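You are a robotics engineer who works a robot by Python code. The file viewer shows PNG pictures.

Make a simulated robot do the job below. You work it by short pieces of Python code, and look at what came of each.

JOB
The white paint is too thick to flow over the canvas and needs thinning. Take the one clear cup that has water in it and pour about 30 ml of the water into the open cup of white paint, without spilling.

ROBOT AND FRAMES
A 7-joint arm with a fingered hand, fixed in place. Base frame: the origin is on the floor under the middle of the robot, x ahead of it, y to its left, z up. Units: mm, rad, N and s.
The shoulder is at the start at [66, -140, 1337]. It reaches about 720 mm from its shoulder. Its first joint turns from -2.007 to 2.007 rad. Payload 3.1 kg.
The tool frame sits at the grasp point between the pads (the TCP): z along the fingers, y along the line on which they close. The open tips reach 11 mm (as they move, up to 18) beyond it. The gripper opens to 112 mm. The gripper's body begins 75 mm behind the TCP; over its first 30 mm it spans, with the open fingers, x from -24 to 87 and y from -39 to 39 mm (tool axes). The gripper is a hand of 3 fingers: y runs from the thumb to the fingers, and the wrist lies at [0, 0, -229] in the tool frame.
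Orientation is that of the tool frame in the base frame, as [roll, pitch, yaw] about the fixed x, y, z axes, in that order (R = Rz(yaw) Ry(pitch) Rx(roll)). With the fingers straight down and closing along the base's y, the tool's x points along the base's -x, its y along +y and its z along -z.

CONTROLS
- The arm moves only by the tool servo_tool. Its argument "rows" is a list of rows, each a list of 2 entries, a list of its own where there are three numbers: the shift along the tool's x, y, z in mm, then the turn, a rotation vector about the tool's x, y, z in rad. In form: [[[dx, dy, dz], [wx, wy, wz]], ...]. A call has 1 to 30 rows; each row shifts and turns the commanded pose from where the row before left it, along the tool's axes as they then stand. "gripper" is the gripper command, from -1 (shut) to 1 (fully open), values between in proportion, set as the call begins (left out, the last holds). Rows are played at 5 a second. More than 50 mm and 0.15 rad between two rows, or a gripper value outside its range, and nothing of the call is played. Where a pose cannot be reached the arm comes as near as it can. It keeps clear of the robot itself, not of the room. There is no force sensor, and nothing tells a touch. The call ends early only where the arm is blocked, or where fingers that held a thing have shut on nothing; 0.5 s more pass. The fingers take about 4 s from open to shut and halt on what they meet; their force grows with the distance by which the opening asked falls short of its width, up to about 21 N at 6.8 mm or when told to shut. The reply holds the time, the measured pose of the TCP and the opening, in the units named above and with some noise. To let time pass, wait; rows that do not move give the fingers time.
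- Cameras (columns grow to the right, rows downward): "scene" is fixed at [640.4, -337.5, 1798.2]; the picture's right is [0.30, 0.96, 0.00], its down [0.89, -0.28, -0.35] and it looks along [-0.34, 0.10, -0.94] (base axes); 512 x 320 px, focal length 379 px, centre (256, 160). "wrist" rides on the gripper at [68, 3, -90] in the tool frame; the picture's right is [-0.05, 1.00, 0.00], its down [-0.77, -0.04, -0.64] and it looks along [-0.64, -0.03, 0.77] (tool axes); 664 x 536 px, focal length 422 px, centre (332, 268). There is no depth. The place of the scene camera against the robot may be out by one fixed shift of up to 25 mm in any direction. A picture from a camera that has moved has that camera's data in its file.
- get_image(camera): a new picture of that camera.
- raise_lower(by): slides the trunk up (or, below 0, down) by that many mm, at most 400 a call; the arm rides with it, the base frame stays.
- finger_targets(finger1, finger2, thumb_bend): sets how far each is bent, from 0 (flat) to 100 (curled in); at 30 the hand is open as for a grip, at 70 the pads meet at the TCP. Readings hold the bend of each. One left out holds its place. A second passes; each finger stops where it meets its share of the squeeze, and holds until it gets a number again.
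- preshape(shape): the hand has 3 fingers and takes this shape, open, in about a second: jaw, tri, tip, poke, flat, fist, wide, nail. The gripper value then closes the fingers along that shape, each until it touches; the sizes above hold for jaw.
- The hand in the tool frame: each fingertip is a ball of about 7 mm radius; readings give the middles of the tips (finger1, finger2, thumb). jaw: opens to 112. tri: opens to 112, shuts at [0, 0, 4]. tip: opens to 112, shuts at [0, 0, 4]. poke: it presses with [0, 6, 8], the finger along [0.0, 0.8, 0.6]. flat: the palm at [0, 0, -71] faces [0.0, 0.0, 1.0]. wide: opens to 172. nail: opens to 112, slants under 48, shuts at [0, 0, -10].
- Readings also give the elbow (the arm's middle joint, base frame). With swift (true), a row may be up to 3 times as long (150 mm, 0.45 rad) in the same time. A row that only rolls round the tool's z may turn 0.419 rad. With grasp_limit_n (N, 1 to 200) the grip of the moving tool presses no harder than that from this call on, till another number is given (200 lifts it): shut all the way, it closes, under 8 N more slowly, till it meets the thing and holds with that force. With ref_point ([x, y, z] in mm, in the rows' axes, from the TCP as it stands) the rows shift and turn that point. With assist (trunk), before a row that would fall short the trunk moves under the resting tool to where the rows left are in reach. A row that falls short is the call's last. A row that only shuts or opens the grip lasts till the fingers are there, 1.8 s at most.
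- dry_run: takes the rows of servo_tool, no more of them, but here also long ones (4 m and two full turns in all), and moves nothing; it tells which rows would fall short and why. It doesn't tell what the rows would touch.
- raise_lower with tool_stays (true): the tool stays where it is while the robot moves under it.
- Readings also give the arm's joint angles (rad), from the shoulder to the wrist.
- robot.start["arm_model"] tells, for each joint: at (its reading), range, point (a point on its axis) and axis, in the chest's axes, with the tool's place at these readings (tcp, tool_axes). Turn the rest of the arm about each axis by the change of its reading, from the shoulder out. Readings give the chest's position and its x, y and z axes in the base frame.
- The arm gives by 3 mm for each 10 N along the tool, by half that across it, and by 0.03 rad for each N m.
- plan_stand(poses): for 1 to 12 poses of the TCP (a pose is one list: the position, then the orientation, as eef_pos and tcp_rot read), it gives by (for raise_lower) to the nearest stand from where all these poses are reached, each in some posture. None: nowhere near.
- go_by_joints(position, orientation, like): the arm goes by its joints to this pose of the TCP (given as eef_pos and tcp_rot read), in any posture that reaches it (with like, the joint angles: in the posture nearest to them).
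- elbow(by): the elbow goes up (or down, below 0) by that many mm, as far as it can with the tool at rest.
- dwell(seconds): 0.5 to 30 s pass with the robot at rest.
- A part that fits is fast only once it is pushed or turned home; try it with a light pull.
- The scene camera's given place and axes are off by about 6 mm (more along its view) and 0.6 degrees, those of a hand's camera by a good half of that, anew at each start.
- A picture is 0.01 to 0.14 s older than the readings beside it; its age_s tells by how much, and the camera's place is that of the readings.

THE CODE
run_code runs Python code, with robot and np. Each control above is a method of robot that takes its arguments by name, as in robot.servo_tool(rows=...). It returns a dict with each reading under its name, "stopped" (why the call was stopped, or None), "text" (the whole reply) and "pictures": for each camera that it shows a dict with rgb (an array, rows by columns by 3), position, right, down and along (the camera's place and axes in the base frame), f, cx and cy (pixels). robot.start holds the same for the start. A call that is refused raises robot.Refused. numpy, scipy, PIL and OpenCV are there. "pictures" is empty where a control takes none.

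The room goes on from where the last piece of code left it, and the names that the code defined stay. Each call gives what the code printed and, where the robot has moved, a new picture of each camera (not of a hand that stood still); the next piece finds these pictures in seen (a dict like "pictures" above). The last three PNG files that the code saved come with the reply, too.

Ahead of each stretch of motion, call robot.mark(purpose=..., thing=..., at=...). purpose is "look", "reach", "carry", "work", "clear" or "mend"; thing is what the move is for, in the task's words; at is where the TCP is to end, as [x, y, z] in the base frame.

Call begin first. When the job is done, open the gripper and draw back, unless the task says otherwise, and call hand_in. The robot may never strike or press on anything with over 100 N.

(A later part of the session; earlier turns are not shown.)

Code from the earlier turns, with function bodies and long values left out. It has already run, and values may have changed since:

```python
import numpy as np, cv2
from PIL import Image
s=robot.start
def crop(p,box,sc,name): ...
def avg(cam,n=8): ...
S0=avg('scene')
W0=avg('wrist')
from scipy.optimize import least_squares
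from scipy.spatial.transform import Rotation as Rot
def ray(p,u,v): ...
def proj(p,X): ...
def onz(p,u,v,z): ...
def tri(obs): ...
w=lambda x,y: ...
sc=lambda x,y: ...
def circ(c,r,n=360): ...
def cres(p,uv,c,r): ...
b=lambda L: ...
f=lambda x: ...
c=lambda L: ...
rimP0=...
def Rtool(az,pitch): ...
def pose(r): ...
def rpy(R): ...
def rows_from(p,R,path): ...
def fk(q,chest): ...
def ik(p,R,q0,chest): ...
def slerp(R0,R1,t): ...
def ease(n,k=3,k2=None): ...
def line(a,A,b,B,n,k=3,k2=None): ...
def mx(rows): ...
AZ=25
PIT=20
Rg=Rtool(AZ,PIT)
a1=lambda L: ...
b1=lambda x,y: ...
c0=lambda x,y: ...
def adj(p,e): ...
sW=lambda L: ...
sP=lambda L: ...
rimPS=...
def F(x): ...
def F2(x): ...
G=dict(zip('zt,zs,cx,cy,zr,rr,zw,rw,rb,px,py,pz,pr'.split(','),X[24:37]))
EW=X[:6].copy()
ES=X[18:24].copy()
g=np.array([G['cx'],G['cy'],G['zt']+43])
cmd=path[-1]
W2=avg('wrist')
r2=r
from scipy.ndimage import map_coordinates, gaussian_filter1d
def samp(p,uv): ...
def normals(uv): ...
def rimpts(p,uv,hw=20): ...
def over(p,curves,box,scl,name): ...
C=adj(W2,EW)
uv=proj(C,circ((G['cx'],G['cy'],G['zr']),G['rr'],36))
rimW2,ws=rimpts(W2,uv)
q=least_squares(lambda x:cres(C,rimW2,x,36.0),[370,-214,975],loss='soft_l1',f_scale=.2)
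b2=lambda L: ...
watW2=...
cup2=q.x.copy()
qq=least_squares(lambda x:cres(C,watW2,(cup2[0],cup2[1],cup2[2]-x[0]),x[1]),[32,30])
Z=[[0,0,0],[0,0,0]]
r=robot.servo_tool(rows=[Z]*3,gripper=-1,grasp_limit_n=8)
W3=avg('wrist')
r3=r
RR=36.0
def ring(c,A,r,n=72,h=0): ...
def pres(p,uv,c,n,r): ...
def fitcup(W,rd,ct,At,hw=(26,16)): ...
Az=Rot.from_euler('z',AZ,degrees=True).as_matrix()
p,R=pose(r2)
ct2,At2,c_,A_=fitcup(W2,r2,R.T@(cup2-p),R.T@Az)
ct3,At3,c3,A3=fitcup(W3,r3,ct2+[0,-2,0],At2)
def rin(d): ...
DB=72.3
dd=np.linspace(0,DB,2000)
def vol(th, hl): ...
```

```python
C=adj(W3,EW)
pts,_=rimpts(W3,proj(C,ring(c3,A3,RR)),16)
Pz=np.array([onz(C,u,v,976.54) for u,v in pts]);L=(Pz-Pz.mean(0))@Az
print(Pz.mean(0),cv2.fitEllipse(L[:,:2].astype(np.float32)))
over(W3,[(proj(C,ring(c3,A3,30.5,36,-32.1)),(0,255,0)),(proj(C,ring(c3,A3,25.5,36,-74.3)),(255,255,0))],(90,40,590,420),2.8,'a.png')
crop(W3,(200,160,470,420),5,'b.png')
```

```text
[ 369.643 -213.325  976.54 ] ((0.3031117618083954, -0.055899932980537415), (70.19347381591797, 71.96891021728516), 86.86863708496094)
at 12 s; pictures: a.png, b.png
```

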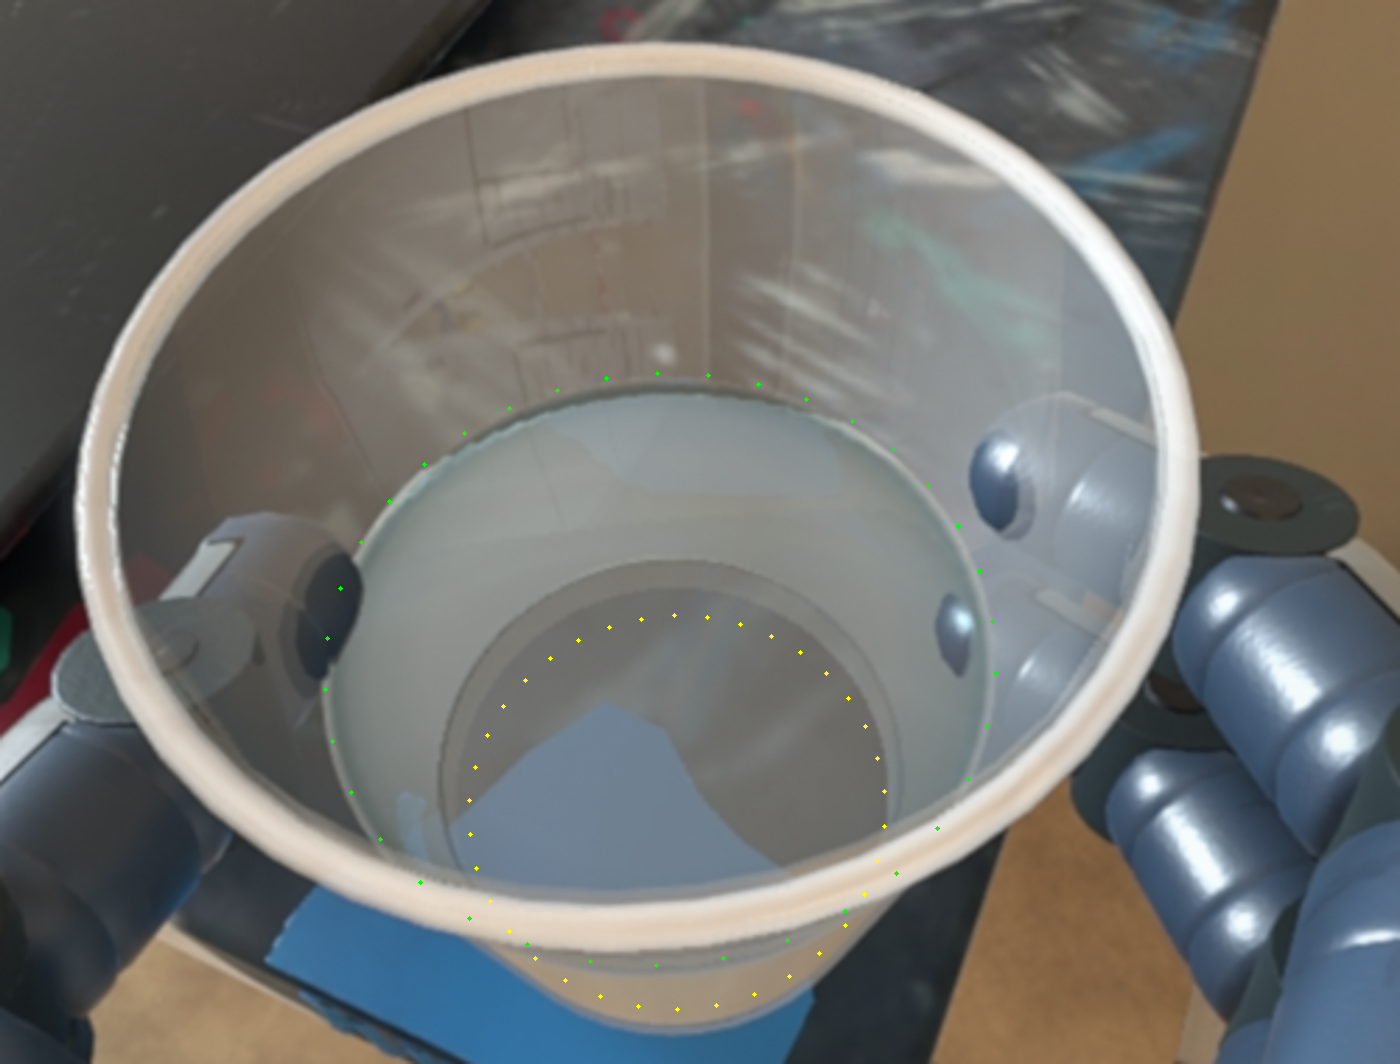

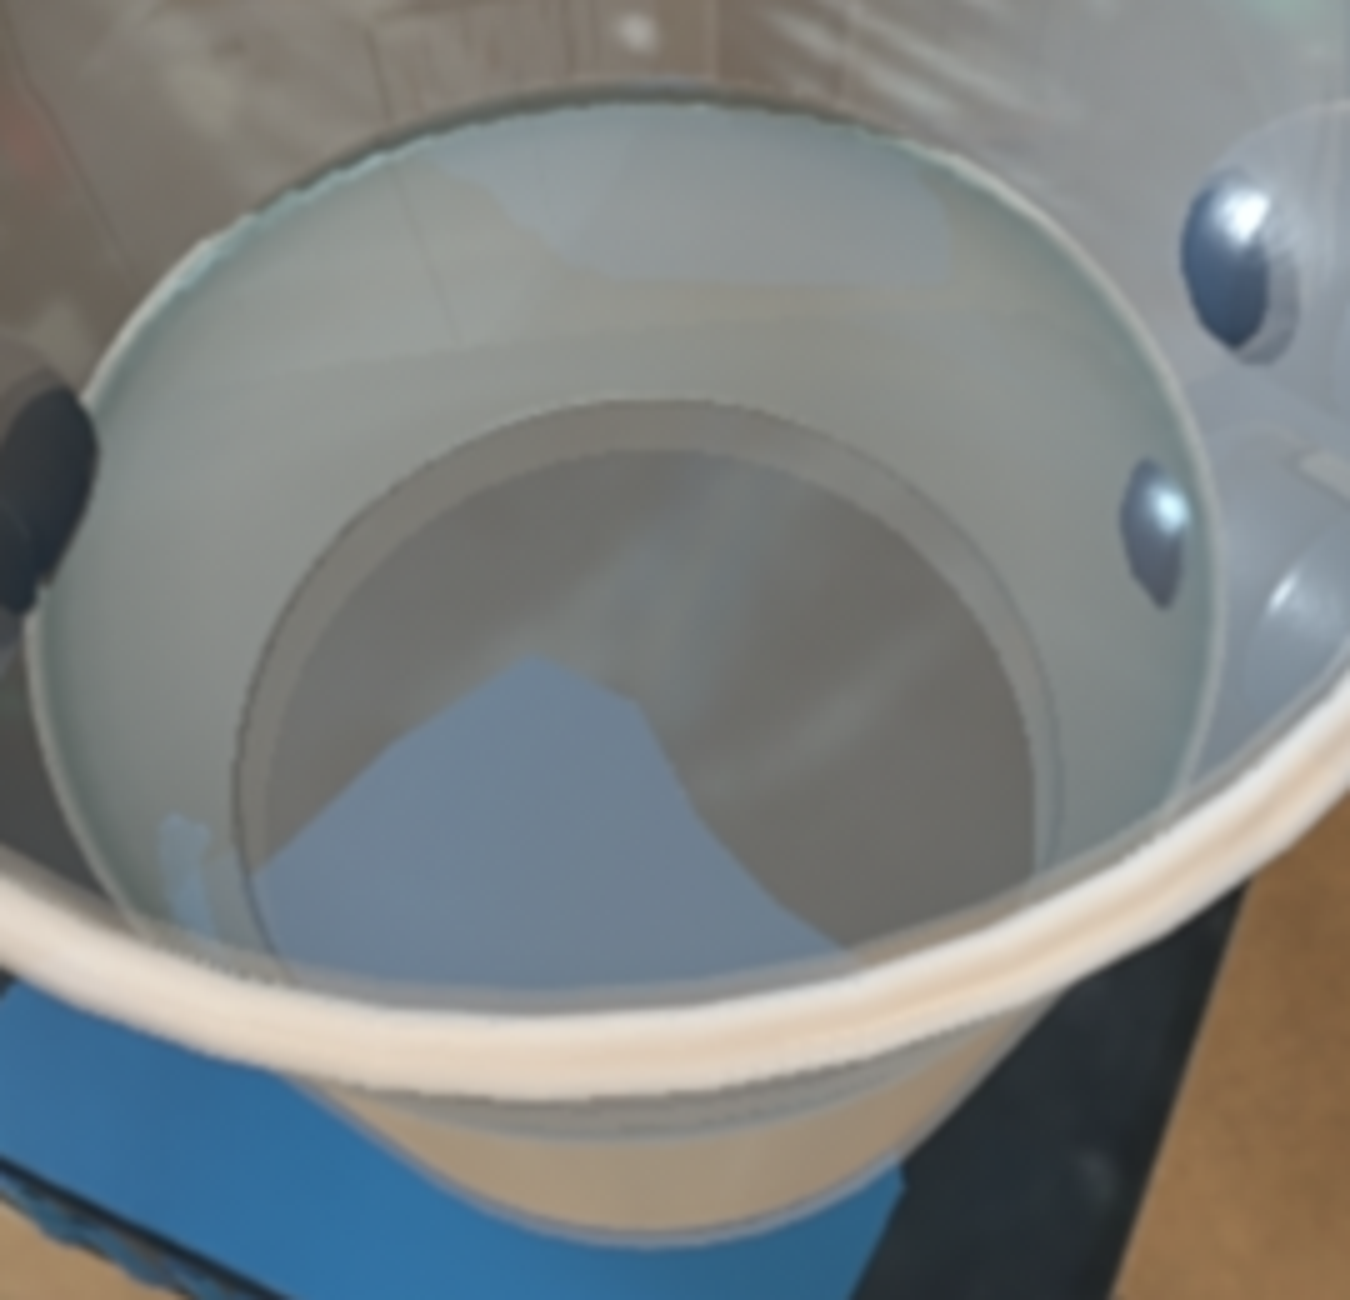

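```python
RY=35.1
def ring(c,A,r,n=72,h=0,ry=None):
    ry=r if ry is None else ry
    t=np.linspace(0,2*np.pi,n,endpoint=False); return c+np.c_[r*np.cos(t),ry*np.sin(t),np.full(n,h)]@A.T
def eres(p,uv,c,A):
    n=A[:,2];D=np.array([ray(p,u,v) for u,v in uv]);P=(p['position']+D*(((c-p['position'])@n)/(D@n))[:,None]-c)@A
    return np.hypot(P[:,0],P[:,1]*RR/RY)-RR
def fitcup(W,rd,ct,At,hw=(22,14)):
    p,R=pose(rd);C=adj(W,EW);c=p+R@ct;A=R@At
    for h in hw:
        pts,ws=rimpts(W,proj(C,ring(c,A,RR,ry=RY)),h)
        f=lambda x:eres(C,pts,x[:3],A@Rot.from_rotvec([x[3],x[4],0]).as_matrix())
        q=least_squares(f,np.r_[c,0,0],loss='cauchy',f_scale=.15,x_scale='jac')
        c=q.x[:3];A=A@Rot.from_rotvec([q.x[3],q.x[4],0]).as_matrix()
    print('n',len(pts),'med',np.median(abs(q.fun)).round(3),'rim c',c,'axis',A[:,2],'tilt',np.degrees(np.arccos(A[2,2])).round(2),'in tool',R.T@(c-p),R.T@A[:,2])
    return R.T@(c-p),R.T@A,c,A
ct3,At3,c3,A3=fitcup(W3,r3,ct2+[0,-2,0],At2)
from math import comb
def bez(P,n,k=3,k2=None):
    P=np.array(P,float);m=len(P)-1;t=np.linspace(0,1,400)
    B=sum(comb(m,i)*(t**i*(1-t)**(m-i))[:,None]*P[i] for i in range(m+1))
    L=np.r_[0,np.cumsum(np.linalg.norm(np.diff(B,axis=0),axis=1))];e=ease(n,k,k2)*L[-1]
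    return np.stack([np.interp(e,L,B[:,j]) for j in range(3)],1)
mid=np.array([490,-222,1030.])
path=[(p_,Rg) for p_ in bez([g,g+[0,0,60],mid-[70,0,0],mid],14,4)]
rows=rows_from(*cmd,path);print(mx(rows))
robot.mark(purpose='carry',thing='clear cup with water',at=mid.tolist())
r=robot.servo_tool(rows=rows);cmd=path[-1];print(r['text'])
W4=avg('wrist');S4=avg('scene');r4=r
ct4,At4,c4,A4=fitcup(W4,r4,ct3,At3)
crop(W4,(300,20,560,240),5,'a.png')
```

```text
n 72 med 0.029 rim c [ 369.917 -213.191  976.551] axis [-0.001  0.003  1.   ] tilt 0.18 in tool [ 30.141  -2.274 -14.407] [ 0.94  -0.002 -0.342]
(np.float64(16.568332632747545), np.float64(9.646127309186456e-18))
time: 15.4
eef_pos: [489.9, -218.8, 1029.1]
tcp_rot: [-3.139, -1.22, 0.429]
finger_gap: 53.9
shape: jaw
bend: [52.0, 53.0, 50.0]
fingertips: [[10.3, 32.1, 4.0], [-9.9, 31.1, 4.1], [-0.5, -37.0, 2.7]]
joint angles: [0.932, -0.014, 1.525, 1.714, 1.82, 1.243, -1.67]
elbow: [287.9, -302.0, 1331.9]
joints allow a turn about the tool's z of: [4.538, -1.396]
trunk travel left (down, up): [-934.0, 56.0]
chest position: [0.8, -0.3, 1360.5]
chest axes: [[1.0, 0.0, -0.0008], [0.0, 1.0, 0.0007], [0.0008, -0.0007, 1.0]]
n 64 med 0.03 rim c [ 486.467 -220.343 1061.571] axis [-0.011 -0.006  1.   ] tilt 0.69 in tool [ 29.2    -0.063 -14.693] [ 0.935 -0.    -0.355]
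at 15 s; pictures: scene, wrist, a.png
```

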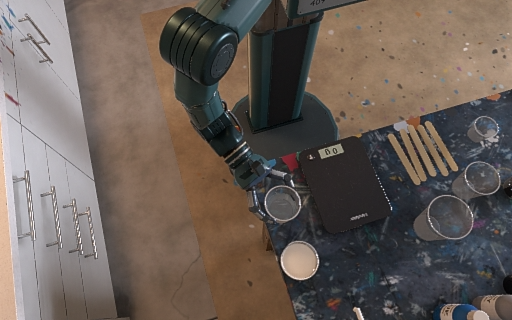

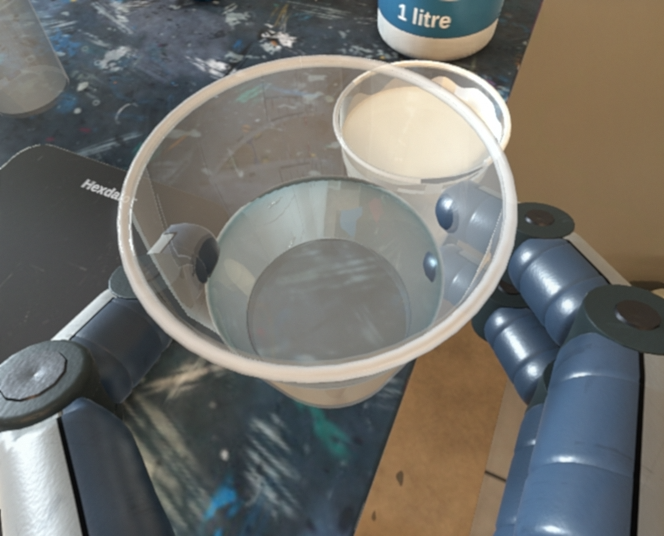

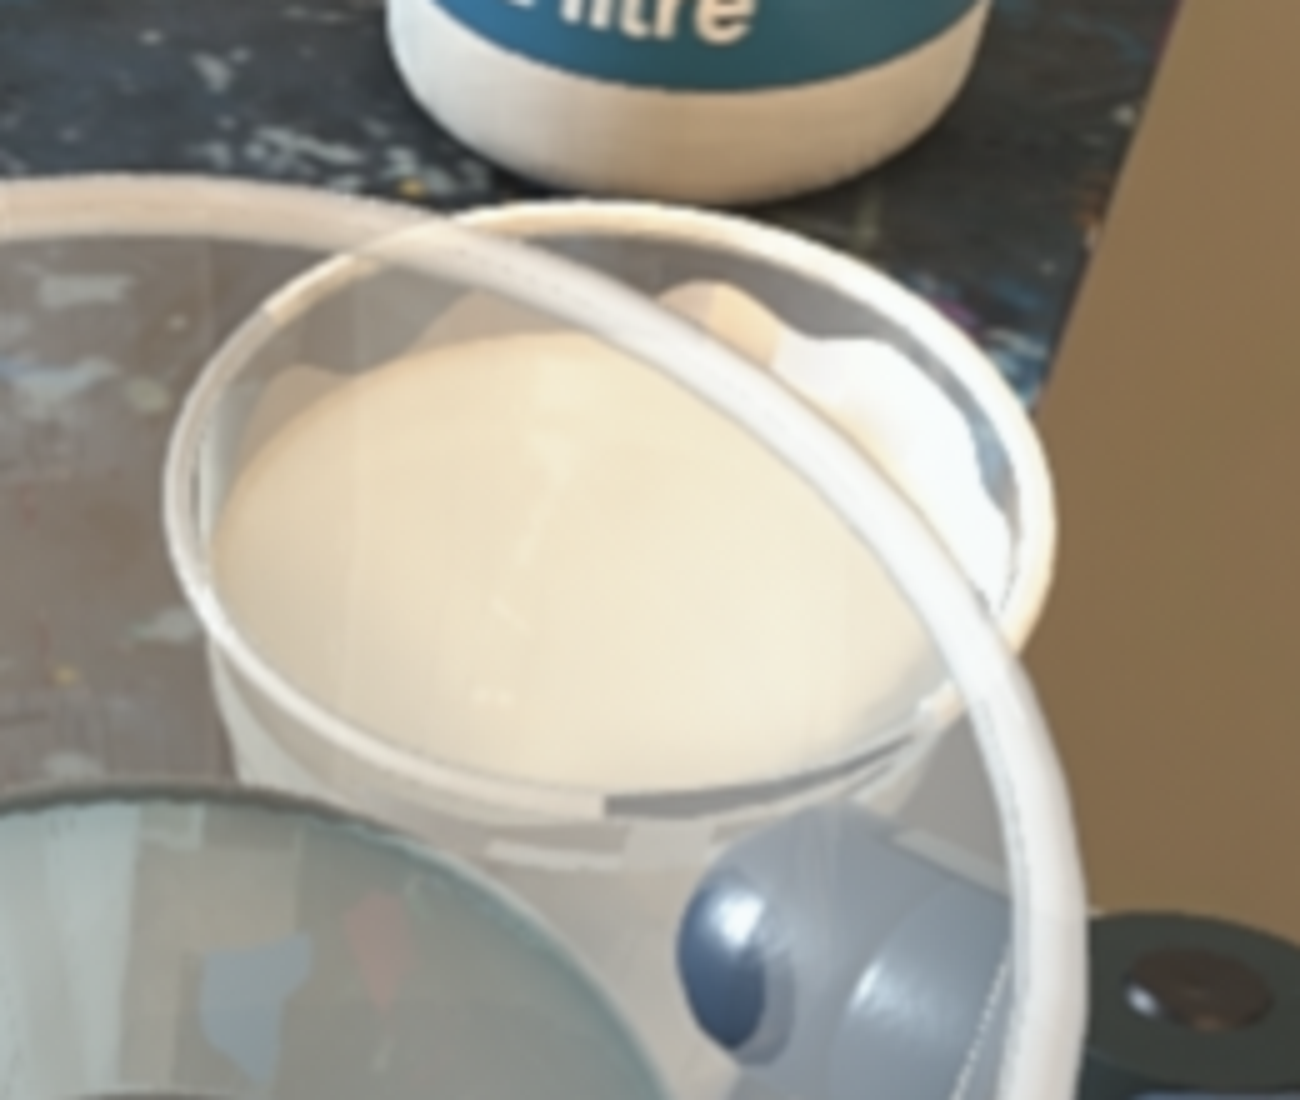

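```python
for W,rd in((W0,s),(W2,r2),(W3,r3),(W4,r4)):
    p,R=pose(rd);print(R.T@(W['position']-p),R.T@W['along'],R.T@W['right'], fk(rd['joint angles'],np.array(rd['chest position']))[0]-p)
a4=lambda L:[(300+x/5,20+y/5) for x,y in L]
rimP4=a4([(580,216),(700,226),(820,264),(930,332),(1005,420),(1038,520),(1022,620),(920,725),(790,782),(660,803),(560,803),(420,772),(300,707),(215,620),(179,510),(200,400),(275,305),(345,262),(490,221)])
levP4=a4([(580,333),(480,338),(390,362),(300,415),(240,485),(215,560),(830,405),(890,455)])
C=adj(W4,EW);A=adj(W0,EW);S=adj(S0,ES)
q=least_squares(lambda x:np.r_[cres(C,rimP4,x[:3],x[3])/.3,cres(A,rimP0,x[:3],x[3])/1.5,cres(S,rimPS,x[:3],x[3])/1.5],[596,-213,988,39]);print(q.x,q.fun.round(1))
PC=q.x[:3].copy();PR=q.x[3]
q=least_squares(lambda x:cres(C,levP4,(PC[0],PC[1],PC[2]-x[0]),x[1]),[12,37]);print(q.x,q.fun.round(1));LEV0=q.x.copy()
print('bottle',[onz(C,u,v,902) for u,v in a4([(410,90),(700,205),(950,100)])])
crop(S4,(240,170,330,290),9,'a.png')
over(S4,[(proj(S,ring(c4,A4,RR,24)),(255,0,0)),(proj(S,circ(PC,PR,24)),(0,255,0))],(240,170,330,290),9,'a.png')
```

```text
[ 66.804   2.24  -90.301] [-0.635 -0.029  0.772] [-0.047  0.999 -0.001] [ 0.396  0.429 -2.308]
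[ 68.838   2.18  -90.249] [-0.635 -0.03   0.772] [-0.047  0.999  0.   ] [ 0.464  1.604 -2.283]
[ 68.853   2.09  -90.209] [-0.636 -0.029  0.771] [-0.047  0.999 -0.   ] [ 0.239  2.275 -2.208]
[ 68.207   4.668 -90.357] [-0.635 -0.032  0.772] [-0.046  0.999  0.004] [-0.114  0.954 -1.91 ]
[ 596.703 -214.824  988.845   38.719] [-0.1  0.8  0.1 -0.7 -0.9  0.   1.4 -0.2 -0.7 -0.6  0.6  1.1  0.1 -0.4
 -1.9 -1.8  0.4  1.   0.6  2.1  1.6  1.   0.9  0.9  0.2  0.1 -0.9 -1.
 -0.7  1.5  3.1  0.3  0.2  0.2  0.8  0.5 -0.  -0.5 -1.1 -1.2 -1.1 -1.3
 -0.5]
[10.446 34.93 ] [-0.2  0.1  0.2 -0.  -0.1  0.   0.1 -0.1]
bottle [array([ 782.063, -132.125,  902.   ]), array([ 769.032, -188.271,  902.   ]), array([ 812.177, -219.193,  902.   ])]
at 15 s; pictures: a.png
```

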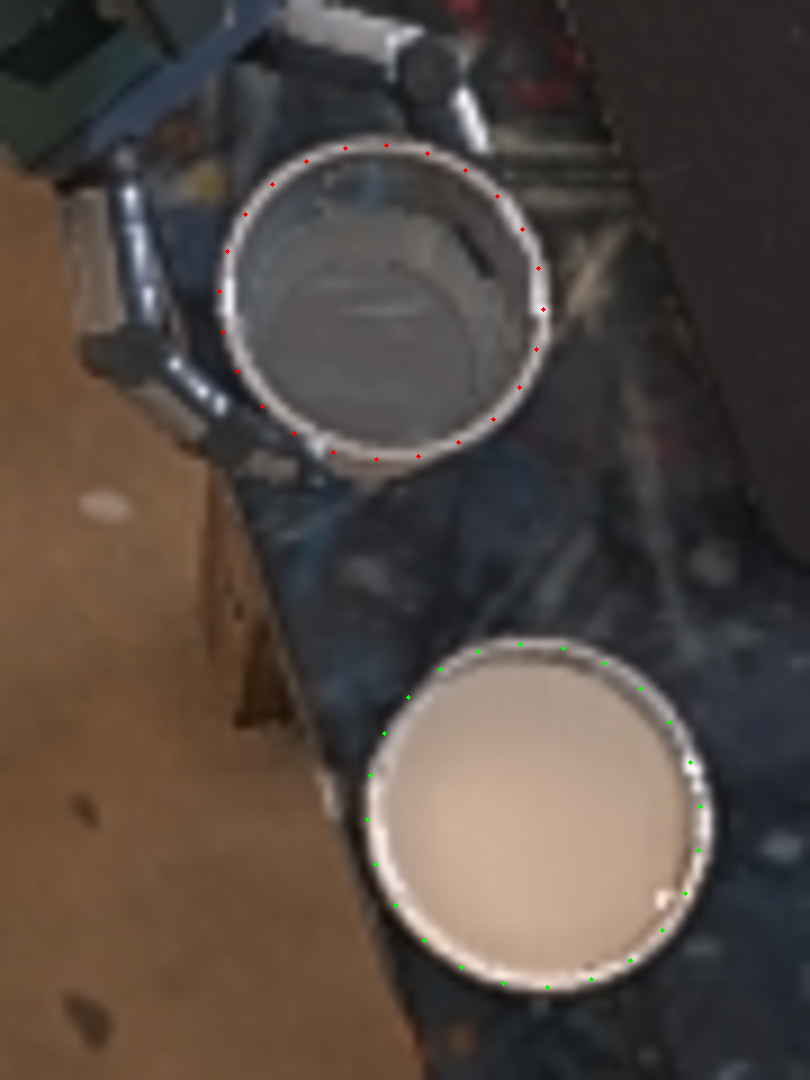

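```python
p,R=pose(r2);CA=R.T@np.c_[W2['right'],W2['down'],W2['along']];CP=np.array([68.2,2.9,-90.3])
def campose(W):
    R=Rot.from_matrix(np.c_[W['right'],W['down'],W['along']]@CA.T).as_matrix();return W['position']-R@CP,R
print(campose(W2)[0]-g,campose(W3)[0]-g,campose(W4)[0]-mid,Rot.from_matrix(campose(W4)[1]@Rg.T).as_rotvec())
def rd_(W):
    p,R=campose(W);return {'eef_pos':p,'tcp_rot':rpy(R)}
ct3,At3,c3,A3=fitcup(W3,rd_(W3),ct3,At3)
ct,At,c4,A4=fitcup(W4,rd_(W4),ct3,At3)
lip=ct+At[:,0]*RR;h=Az[:,0]
cupS=np.vstack([ring(ct,At,35.8-10.5*d/74.3,72,-d) for d in np.linspace(0,74.3,38)]+[ring(ct,At,37.2)])
from scipy.spatial import cKDTree
pT=cKDTree(np.vstack([circ(PC-[0,0,d],PR-.12*d,180) for d in range(0,86,2)]))
def clear(p,R): return pT.query(p+cupS@R.T)[0].min()-1.3
def pourpose(th,back=6,cl=7):
    R=Rtool(AZ,PIT+th)
    for hh in np.arange(70,10,-.1):
        p=PC-back*h+[0,0,hh]-R@lip
        if clear(p,R)<cl: return p,R
for th in (39,44,48,52,56,60):
    p,R=pourpose(th);print(th,p,p+R@lip-PC)
P39=pourpose(39)
n=14;e=ease(n,3,5)
path=[(mid+(P39[0]-mid)*t,Rtool(AZ,PIT+39*t)) for t in e]
cl=[round(clear(*x),1) for x in path];print(cl)
rows=rows_from(*cmd,path);print(mx(rows))
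d=robot.dry_run(rows=rows_from(*cmd,path+[pourpose(60)]))['text'];print(d)
if d.startswith('every') and min(cl)>6:
    robot.mark(purpose='carry',thing='clear cup with water, to the open cup of white paint',at=P39[0].tolist())
    r=robot.servo_tool(rows=rows);cmd=path[-1];print(r['text'])
    W5=avg('wrist');S5=avg('scene')
    print(campose(W5)[0]-cmd[0])
    ct5,At5,c5,A5=fitcup(W5,rd_(W5),ct,At)
    crop(S5,(240,190,340,300),9,'a.png')
```

```text
[1.226 1.131 0.693] [1.206 0.984 0.667] [ 0.467  1.809 -0.876] [ 0.     0.002 -0.001]
n 72 med 0.027 rim c [ 369.921 -213.191  976.545] axis [-0.001  0.003  1.   ] tilt 0.17 in tool [ 29.515  -1.492 -14.478] [ 0.939 -0.002 -0.343]
n 64 med 0.029 rim c [ 486.465 -220.338 1061.568] axis [-0.011 -0.005  1.   ] tilt 0.69 in tool [ 29.199  -1.593 -14.616] [ 0.935 -0.001 -0.355]
39 [ 550.347 -237.951 1025.946] [-5.438 -2.536 42.4  ]
44 [ 550.086 -238.072 1024.056] [-5.438 -2.536 36.5  ]
48 [ 550.106 -238.063 1023.174] [-5.438 -2.536 32.4  ]
52 [ 550.33  -237.959 1022.781] [-5.438 -2.536 28.8  ]
56 [ 550.756 -237.76  1022.664] [-5.438 -2.536 25.5  ]
60 [ 551.382 -237.468 1022.706] [-5.438 -2.536 22.4  ]
[np.float64(43.3), np.float64(41.4), np.float64(38.3), np.float64(34.2), np.float64(30.0), np.float64(25.9), np.float64(21.9), np.float64(18.1), np.float64(14.5), np.float64(11.7), np.float64(9.7), np.float64(8.2), np.float64(7.3), np.float64(6.9)]
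(np.float64(6.25506310928549), np.float64(0.06806784082777893))
every row is in reach
fingertips at the last pose, as now bent (base frame): [[575.0, -261.0, 1019.0], [557.0, -268.0, 1016.0], [537.0, -203.0, 1019.0]]
time: 18.5
eef_pos: [550.8, -237.7, 1024.6]
tcp_rot: [3.141, -0.541, 0.44]
finger_gap: 53.9
shape: jaw
bend: [52.0, 53.0, 50.0]
fingertips: [[10.3, 32.1, 4.0], [-9.9, 31.1, 4.1], [-0.5, -37.0, 2.7]]
joint angles: [0.733, -0.126, 1.162, 1.63, 1.463, 0.464, -0.855]
elbow: [352.3, -222.2, 1420.9]
joints allow a turn about the tool's z of: [3.84, -3.491]
trunk travel left (down, up): [-934.0, 56.0]
chest position: [0.9, 0.9, 1360.5]
chest axes: [[1.0, 0.0, -0.0014], [0.0, 1.0, 0.0004], [0.0014, -0.0004, 1.0]]
[ 0.732 -1.316 -2.31 ]
n 70 med 0.03 rim c [ 566.021 -230.397 1051.307] axis [0.552 0.26  0.792] tilt 37.58 in tool [ 29.113  -1.609 -14.748] [ 0.932  0.001 -0.363]
at 19 s; pictures: scene, wrist, a.png
```

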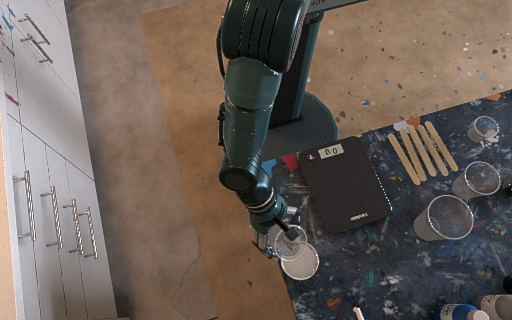

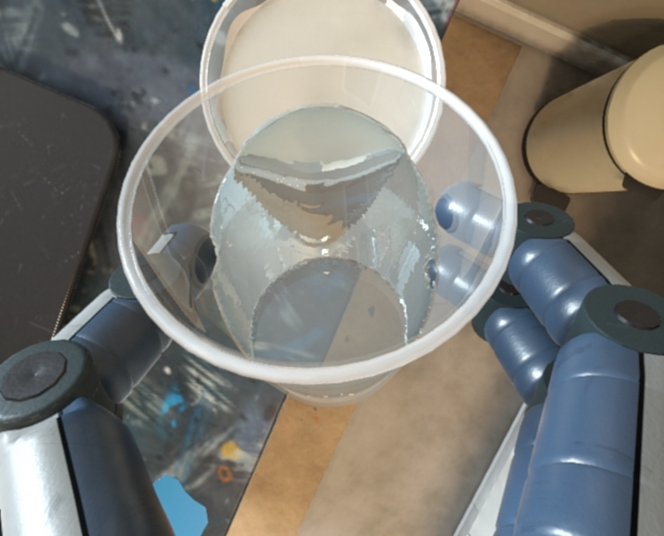

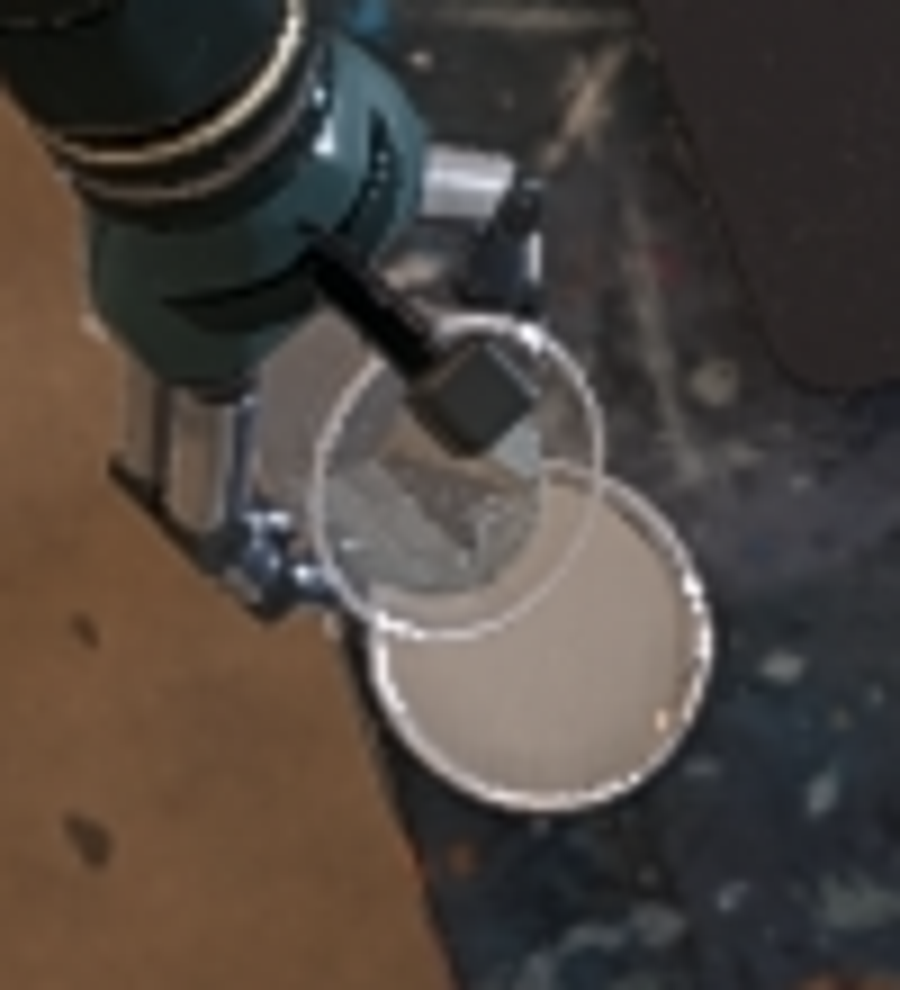

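```python
from scipy.optimize import brentq
def liph(c,A): return ring(c,A,34.9,360)[:,2].min()
def wline(c,A,z,n=72):
    T=ring(c,A,34.9,n,0,34.0);Bm=ring(c,A,rin(DB),n,-DB);t=(T[:,2]-z)/(T[:,2]-Bm[:,2]);return T+(Bm-T)*t[:,None]
def tilt(A): return np.degrees(np.arccos(A[2,2]))
def levelof(c,A,V): return liph(c,A)+brentq(lambda x:vol(tilt(A),x)-V,-70,20)
def measV(W,c,A,uv):
    C=adj(W,EW);out=[]
    zs=liph(c,A)+np.arange(-55,6,.05)
    L=np.array([proj(C,wline(c,A,z,720)) for z in zs])
    for u in uv:
        z=zs[np.linalg.norm(L-u,axis=2).min(1).argmin()];out.append((round(float(z-liph(c,A)),2),round(float(vol(tilt(A),z-liph(c,A))),1)))
    return out
C=adj(W5,EW)
over(W5,[(proj(C,wline(c5,A5,levelof(c5,A5,95))),(255,0,0)),(proj(C,circ(PC,PR,48)),(0,255,0))],(180,0,480,300),4.5,'a.png')
print(c5+A5[:,0]*RR-PC, pT.query(np.vstack([ring(c5,A5,35.8-10.5*d/74.3,72,-d) for d in np.linspace(0,74.3,38)]))[0].min()-1.3)
```

```text
[-4.72  -3.744 40.506] 5.000744233238893
at 19 s; pictures: a.png
```

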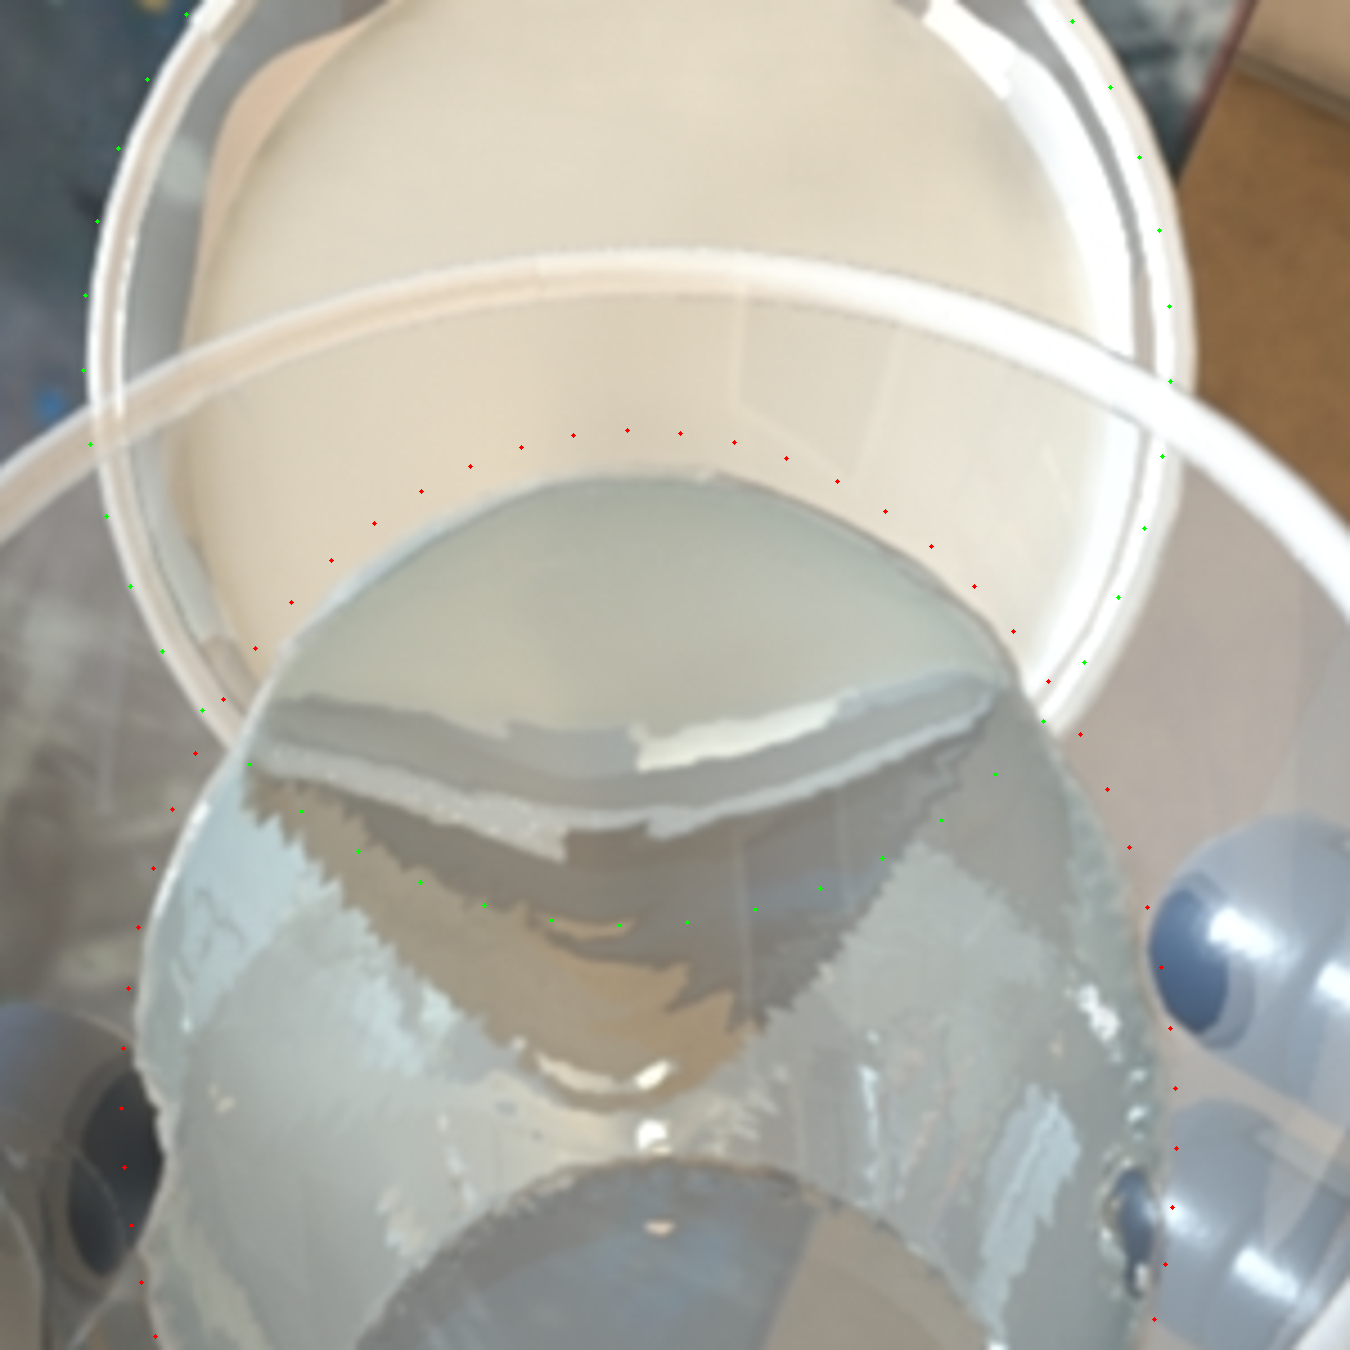

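```python
a5=lambda L:[(180+x/4.5,y/4.5) for x,y in L]
print(measV(W5,c5,A5,a5([(640,468),(520,485),(400,540),(290,640),(780,490),(900,550),(1000,640)])))
rimP5=a5([(210,10),(150,120),(112,270),(106,370),(125,520),(165,630),(220,715),(1080,15),(1140,130),(1175,290),(1165,480),(1130,600),(1075,690)])
levP5=a5([(395,2),(330,62),(262,140),(210,250),(186,335),(186,470),(895,2),(1000,105),(1060,200),(1095,300),(1100,470)])
C4=adj(W4,EW)
q=least_squares(lambda x:np.r_[cres(C,rimP5,x[:3],x[3])/.2,cres(C4,rimP4,x[:3]+x[6:9],x[3])/.3,x[6:9]/1.,cres(C,levP5,x[:3]-[0,0,x[4]],x[5])/.3,cres(C4,levP4,x[:3]+x[6:9]-[0,0,x[4]],x[5])/.3],np.r_[PC,PR,11,35,0,0,0]);print(q.x,abs(q.fun).max());PF=q.x.copy()
ths=39+(55.4-39)*ease(17,1,3)
path=[]
for i,th in enumerate(ths):
    p,R=pourpose(th);path.append((p+[0,0,1.0*min(1,(i+1)/4)],R))
rows=rows_from(*cmd,path)+[Z]*5
robot.mark(purpose='work',thing='pour about 30 ml of water into the open cup of white paint',at=path[-1][0].tolist())
r=robot.servo_tool(rows=rows);cmd=path[-1];print(r['text'])
Wa=avg('wrist',1);crop(Wa,(180,0,480,300),3,'b.png')
W6=avg('wrist',3);S6=avg('scene',3)
ct6,At6,c6,A6=fitcup(W6,rd_(W6),ct5,At5)
crop(S6,(240,190,340,300),9,'a.png')
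```

```text
[(-7.05, 89.5), (-7.05, 89.5), (-6.85, 90.2), (-6.7, 90.8), (-6.95, 89.9), (-6.65, 91.0), (-6.4, 91.9)]
[ 596.969 -215.758  988.226   38.595   10.845   35.29    -0.488    0.792
    0.864] 1.7768812442786461
time: 23.8
eef_pos: [551.6, -237.4, 1022.9]
tcp_rot: [3.14, -0.252, 0.438]
finger_gap: 53.9
shape: jaw
bend: [52.0, 53.0, 50.0]
fingertips: [[10.3, 32.1, 4.0], [-9.9, 31.1, 4.1], [-0.5, -37.0, 2.7]]
joint angles: [0.553, -0.023, 1.15, 1.48, 0.538, 0.415, 0.119]
elbow: [371.8, -189.2, 1422.9]
joints allow a turn about the tool's z of: [2.967, -3.665]
trunk travel left (down, up): [-934.0, 56.0]
chest position: [1.1, 1.1, 1360.5]
chest axes: [[1.0, 0.0, -0.0016], [0.0, 1.0, 0.0003], [0.0016, -0.0003, 1.0]]
n 69 med 0.041 rim c [ 573.584 -225.478 1042.894] axis [0.736 0.346 0.581] tilt 54.45 in tool [ 29.207  -1.615 -14.621] [ 0.934 -0.    -0.358]
at 25 s; pictures: scene, wrist, b.png, a.png
```

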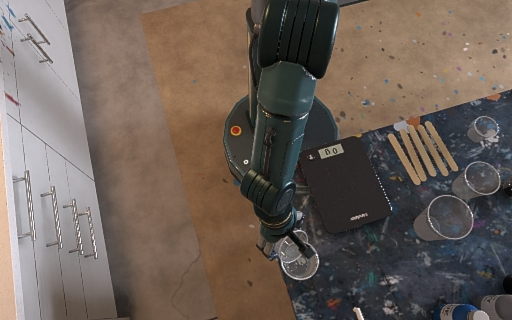

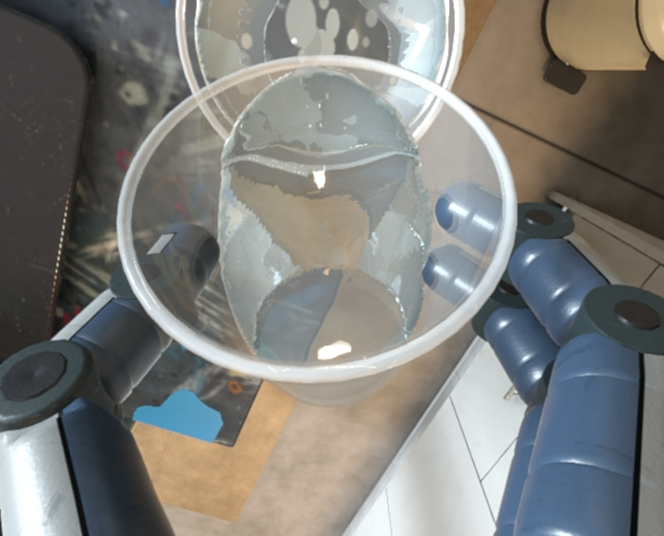

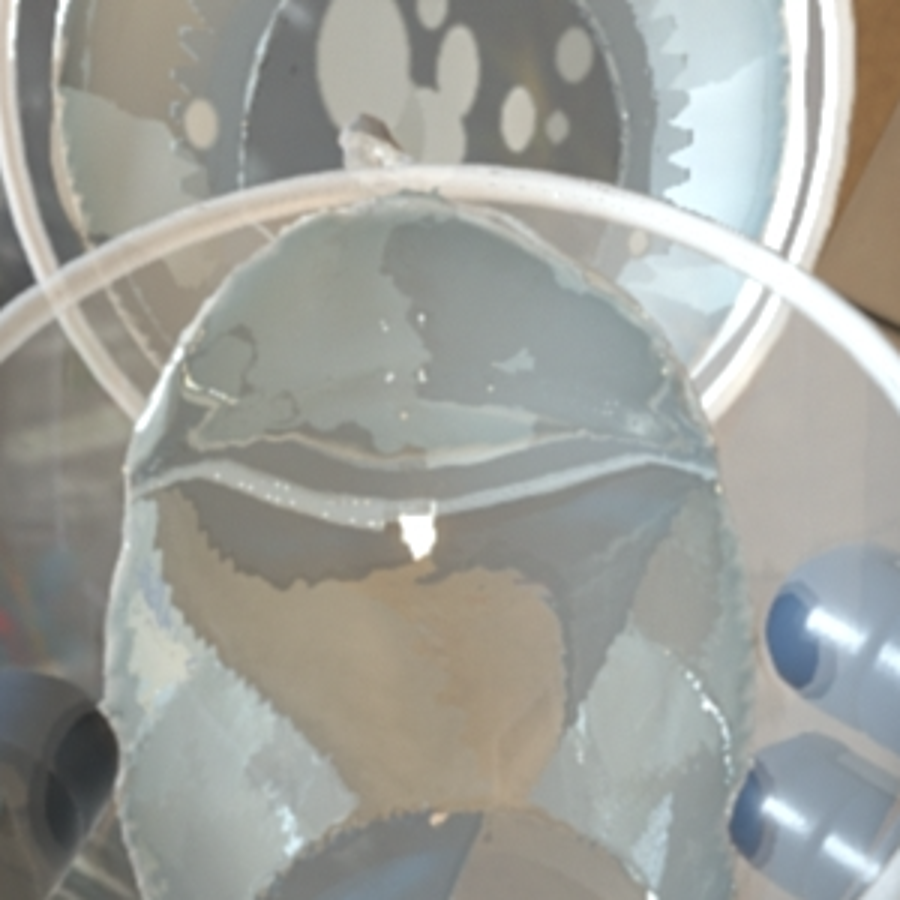

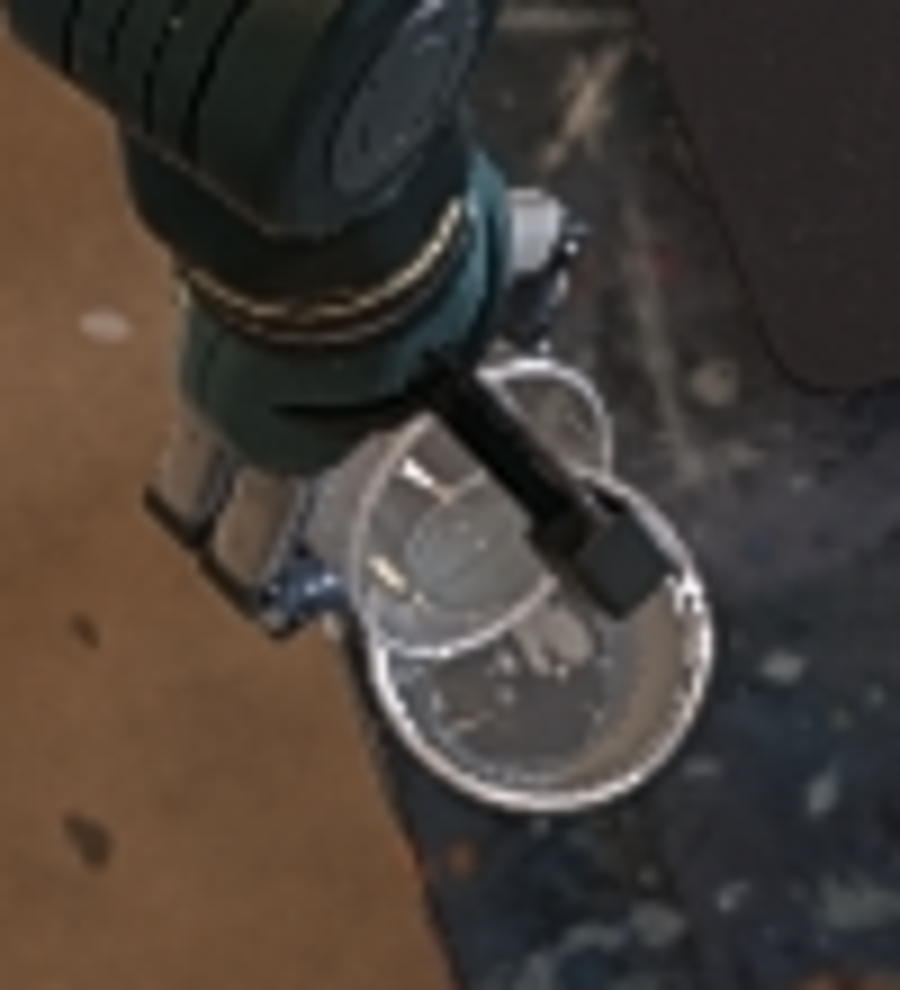

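```python
W6=avg('wrist',4)
ct6,At6,c6,A6=fitcup(W6,rd_(W6),ct6,At6)
C=adj(W6,EW)
over(W6,[(proj(C,wline(c6,A6,levelof(c6,A6,64))),(255,0,0)),(proj(C,wline(c6,A6,levelof(c6,A6,74))),(0,0,255)),(proj(C,circ(PF[:3],PF[3],48)),(0,255,0))],(160,0,480,410),3.5,'a.png')
crop(W6,(165,0,475,200),5,'b.png')
```

```text
n 69 med 0.03 rim c [ 573.6   -225.469 1042.94 ] axis [0.737 0.346 0.58 ] tilt 54.52 in tool [ 29.231  -1.613 -14.628] [ 0.934 -0.    -0.357]
at 28 s; pictures: a.png, b.png
```

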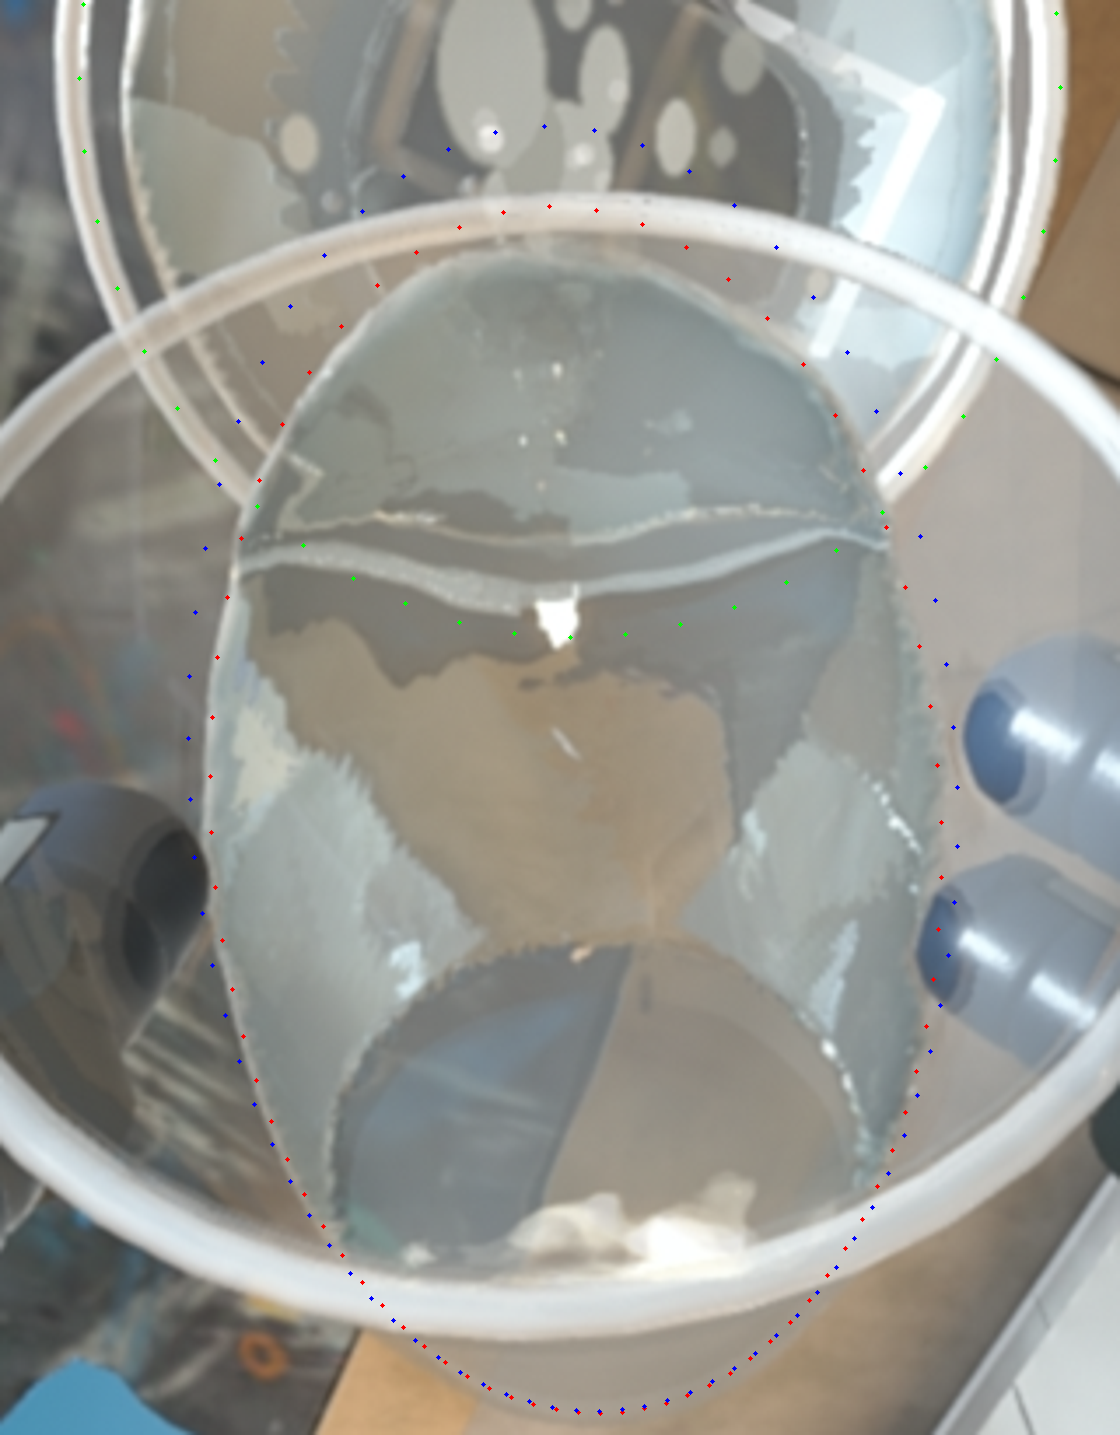

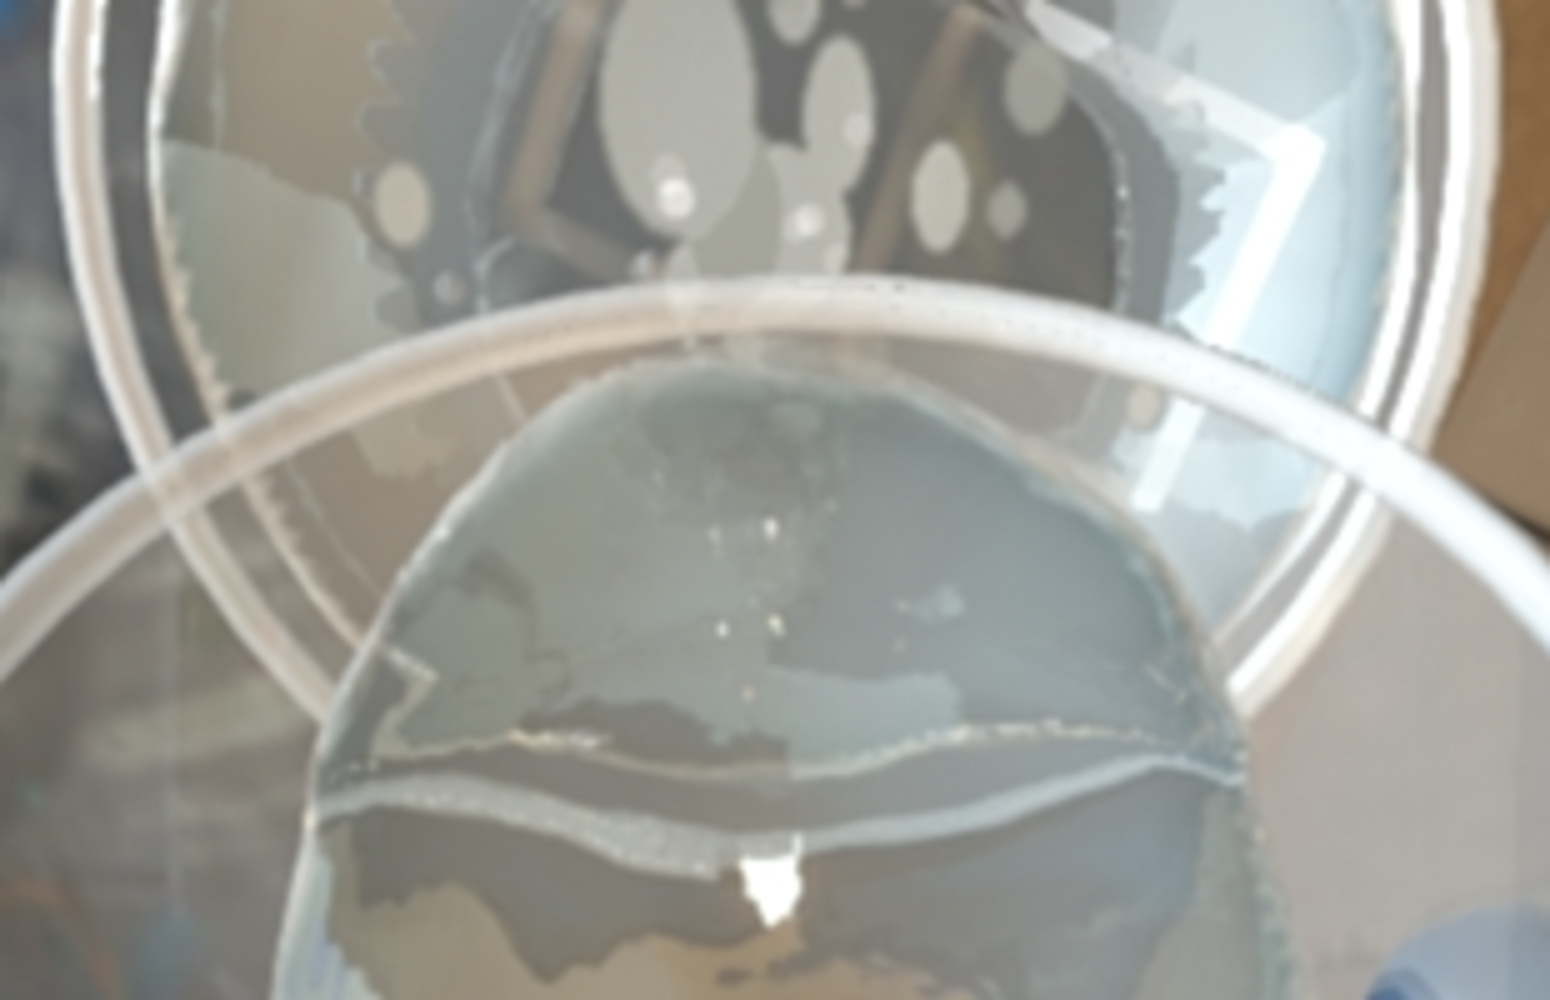

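```python
a6=lambda L:[(165+x/5,y/5) for x,y in L]
rimP6=a6([(78,10),(78,130),(100,300),(140,430),(210,560),(300,675),(1468,10),(1475,130),(1455,310),(1425,420),(1350,560),(1270,670)])
levP6=a6([(180,5),(160,140),(178,300),(215,410),(280,545),(350,635),(1390,10),(1407,150),(1385,330),(1310,520),(1230,630)])
q=least_squares(lambda x:cres(C,rimP6,x,PF[3]),PF[:3]);print(q.x,q.fun.round(2));pc6=q.x
q=least_squares(lambda x:cres(C,levP6,pc6-[0,0,x[0]],x[1]),[5,36]);print(q.x,q.fun.round(2))
for sl in (.12,.14,.2):
    q=least_squares(lambda x:cres(C,levP6,pc6-[0,0,x[0]],PF[5]+sl*(PF[4]-x[0])),[5]);print(sl,q.x,(PF[4]-q.x[0])*np.pi*36.2**2/1000)
```

```text
[ 597.369 -214.777  987.795] [ 0.05 -0.07  0.04  0.14 -0.04 -0.13 -0.17 -0.06  0.1   0.28 -0.1  -0.04]
[16.094 38.529] [-0.39  0.22  0.25 -0.04  0.08 -0.06 -0.23  0.12  0.13  0.06 -0.14]
0.12 [5.759] 20.939484786554775
0.14 [6.014] 19.88958940502051
0.2 [6.646] 17.286653859512835
at 28 s; pictures: none, as the robot has not moved
```

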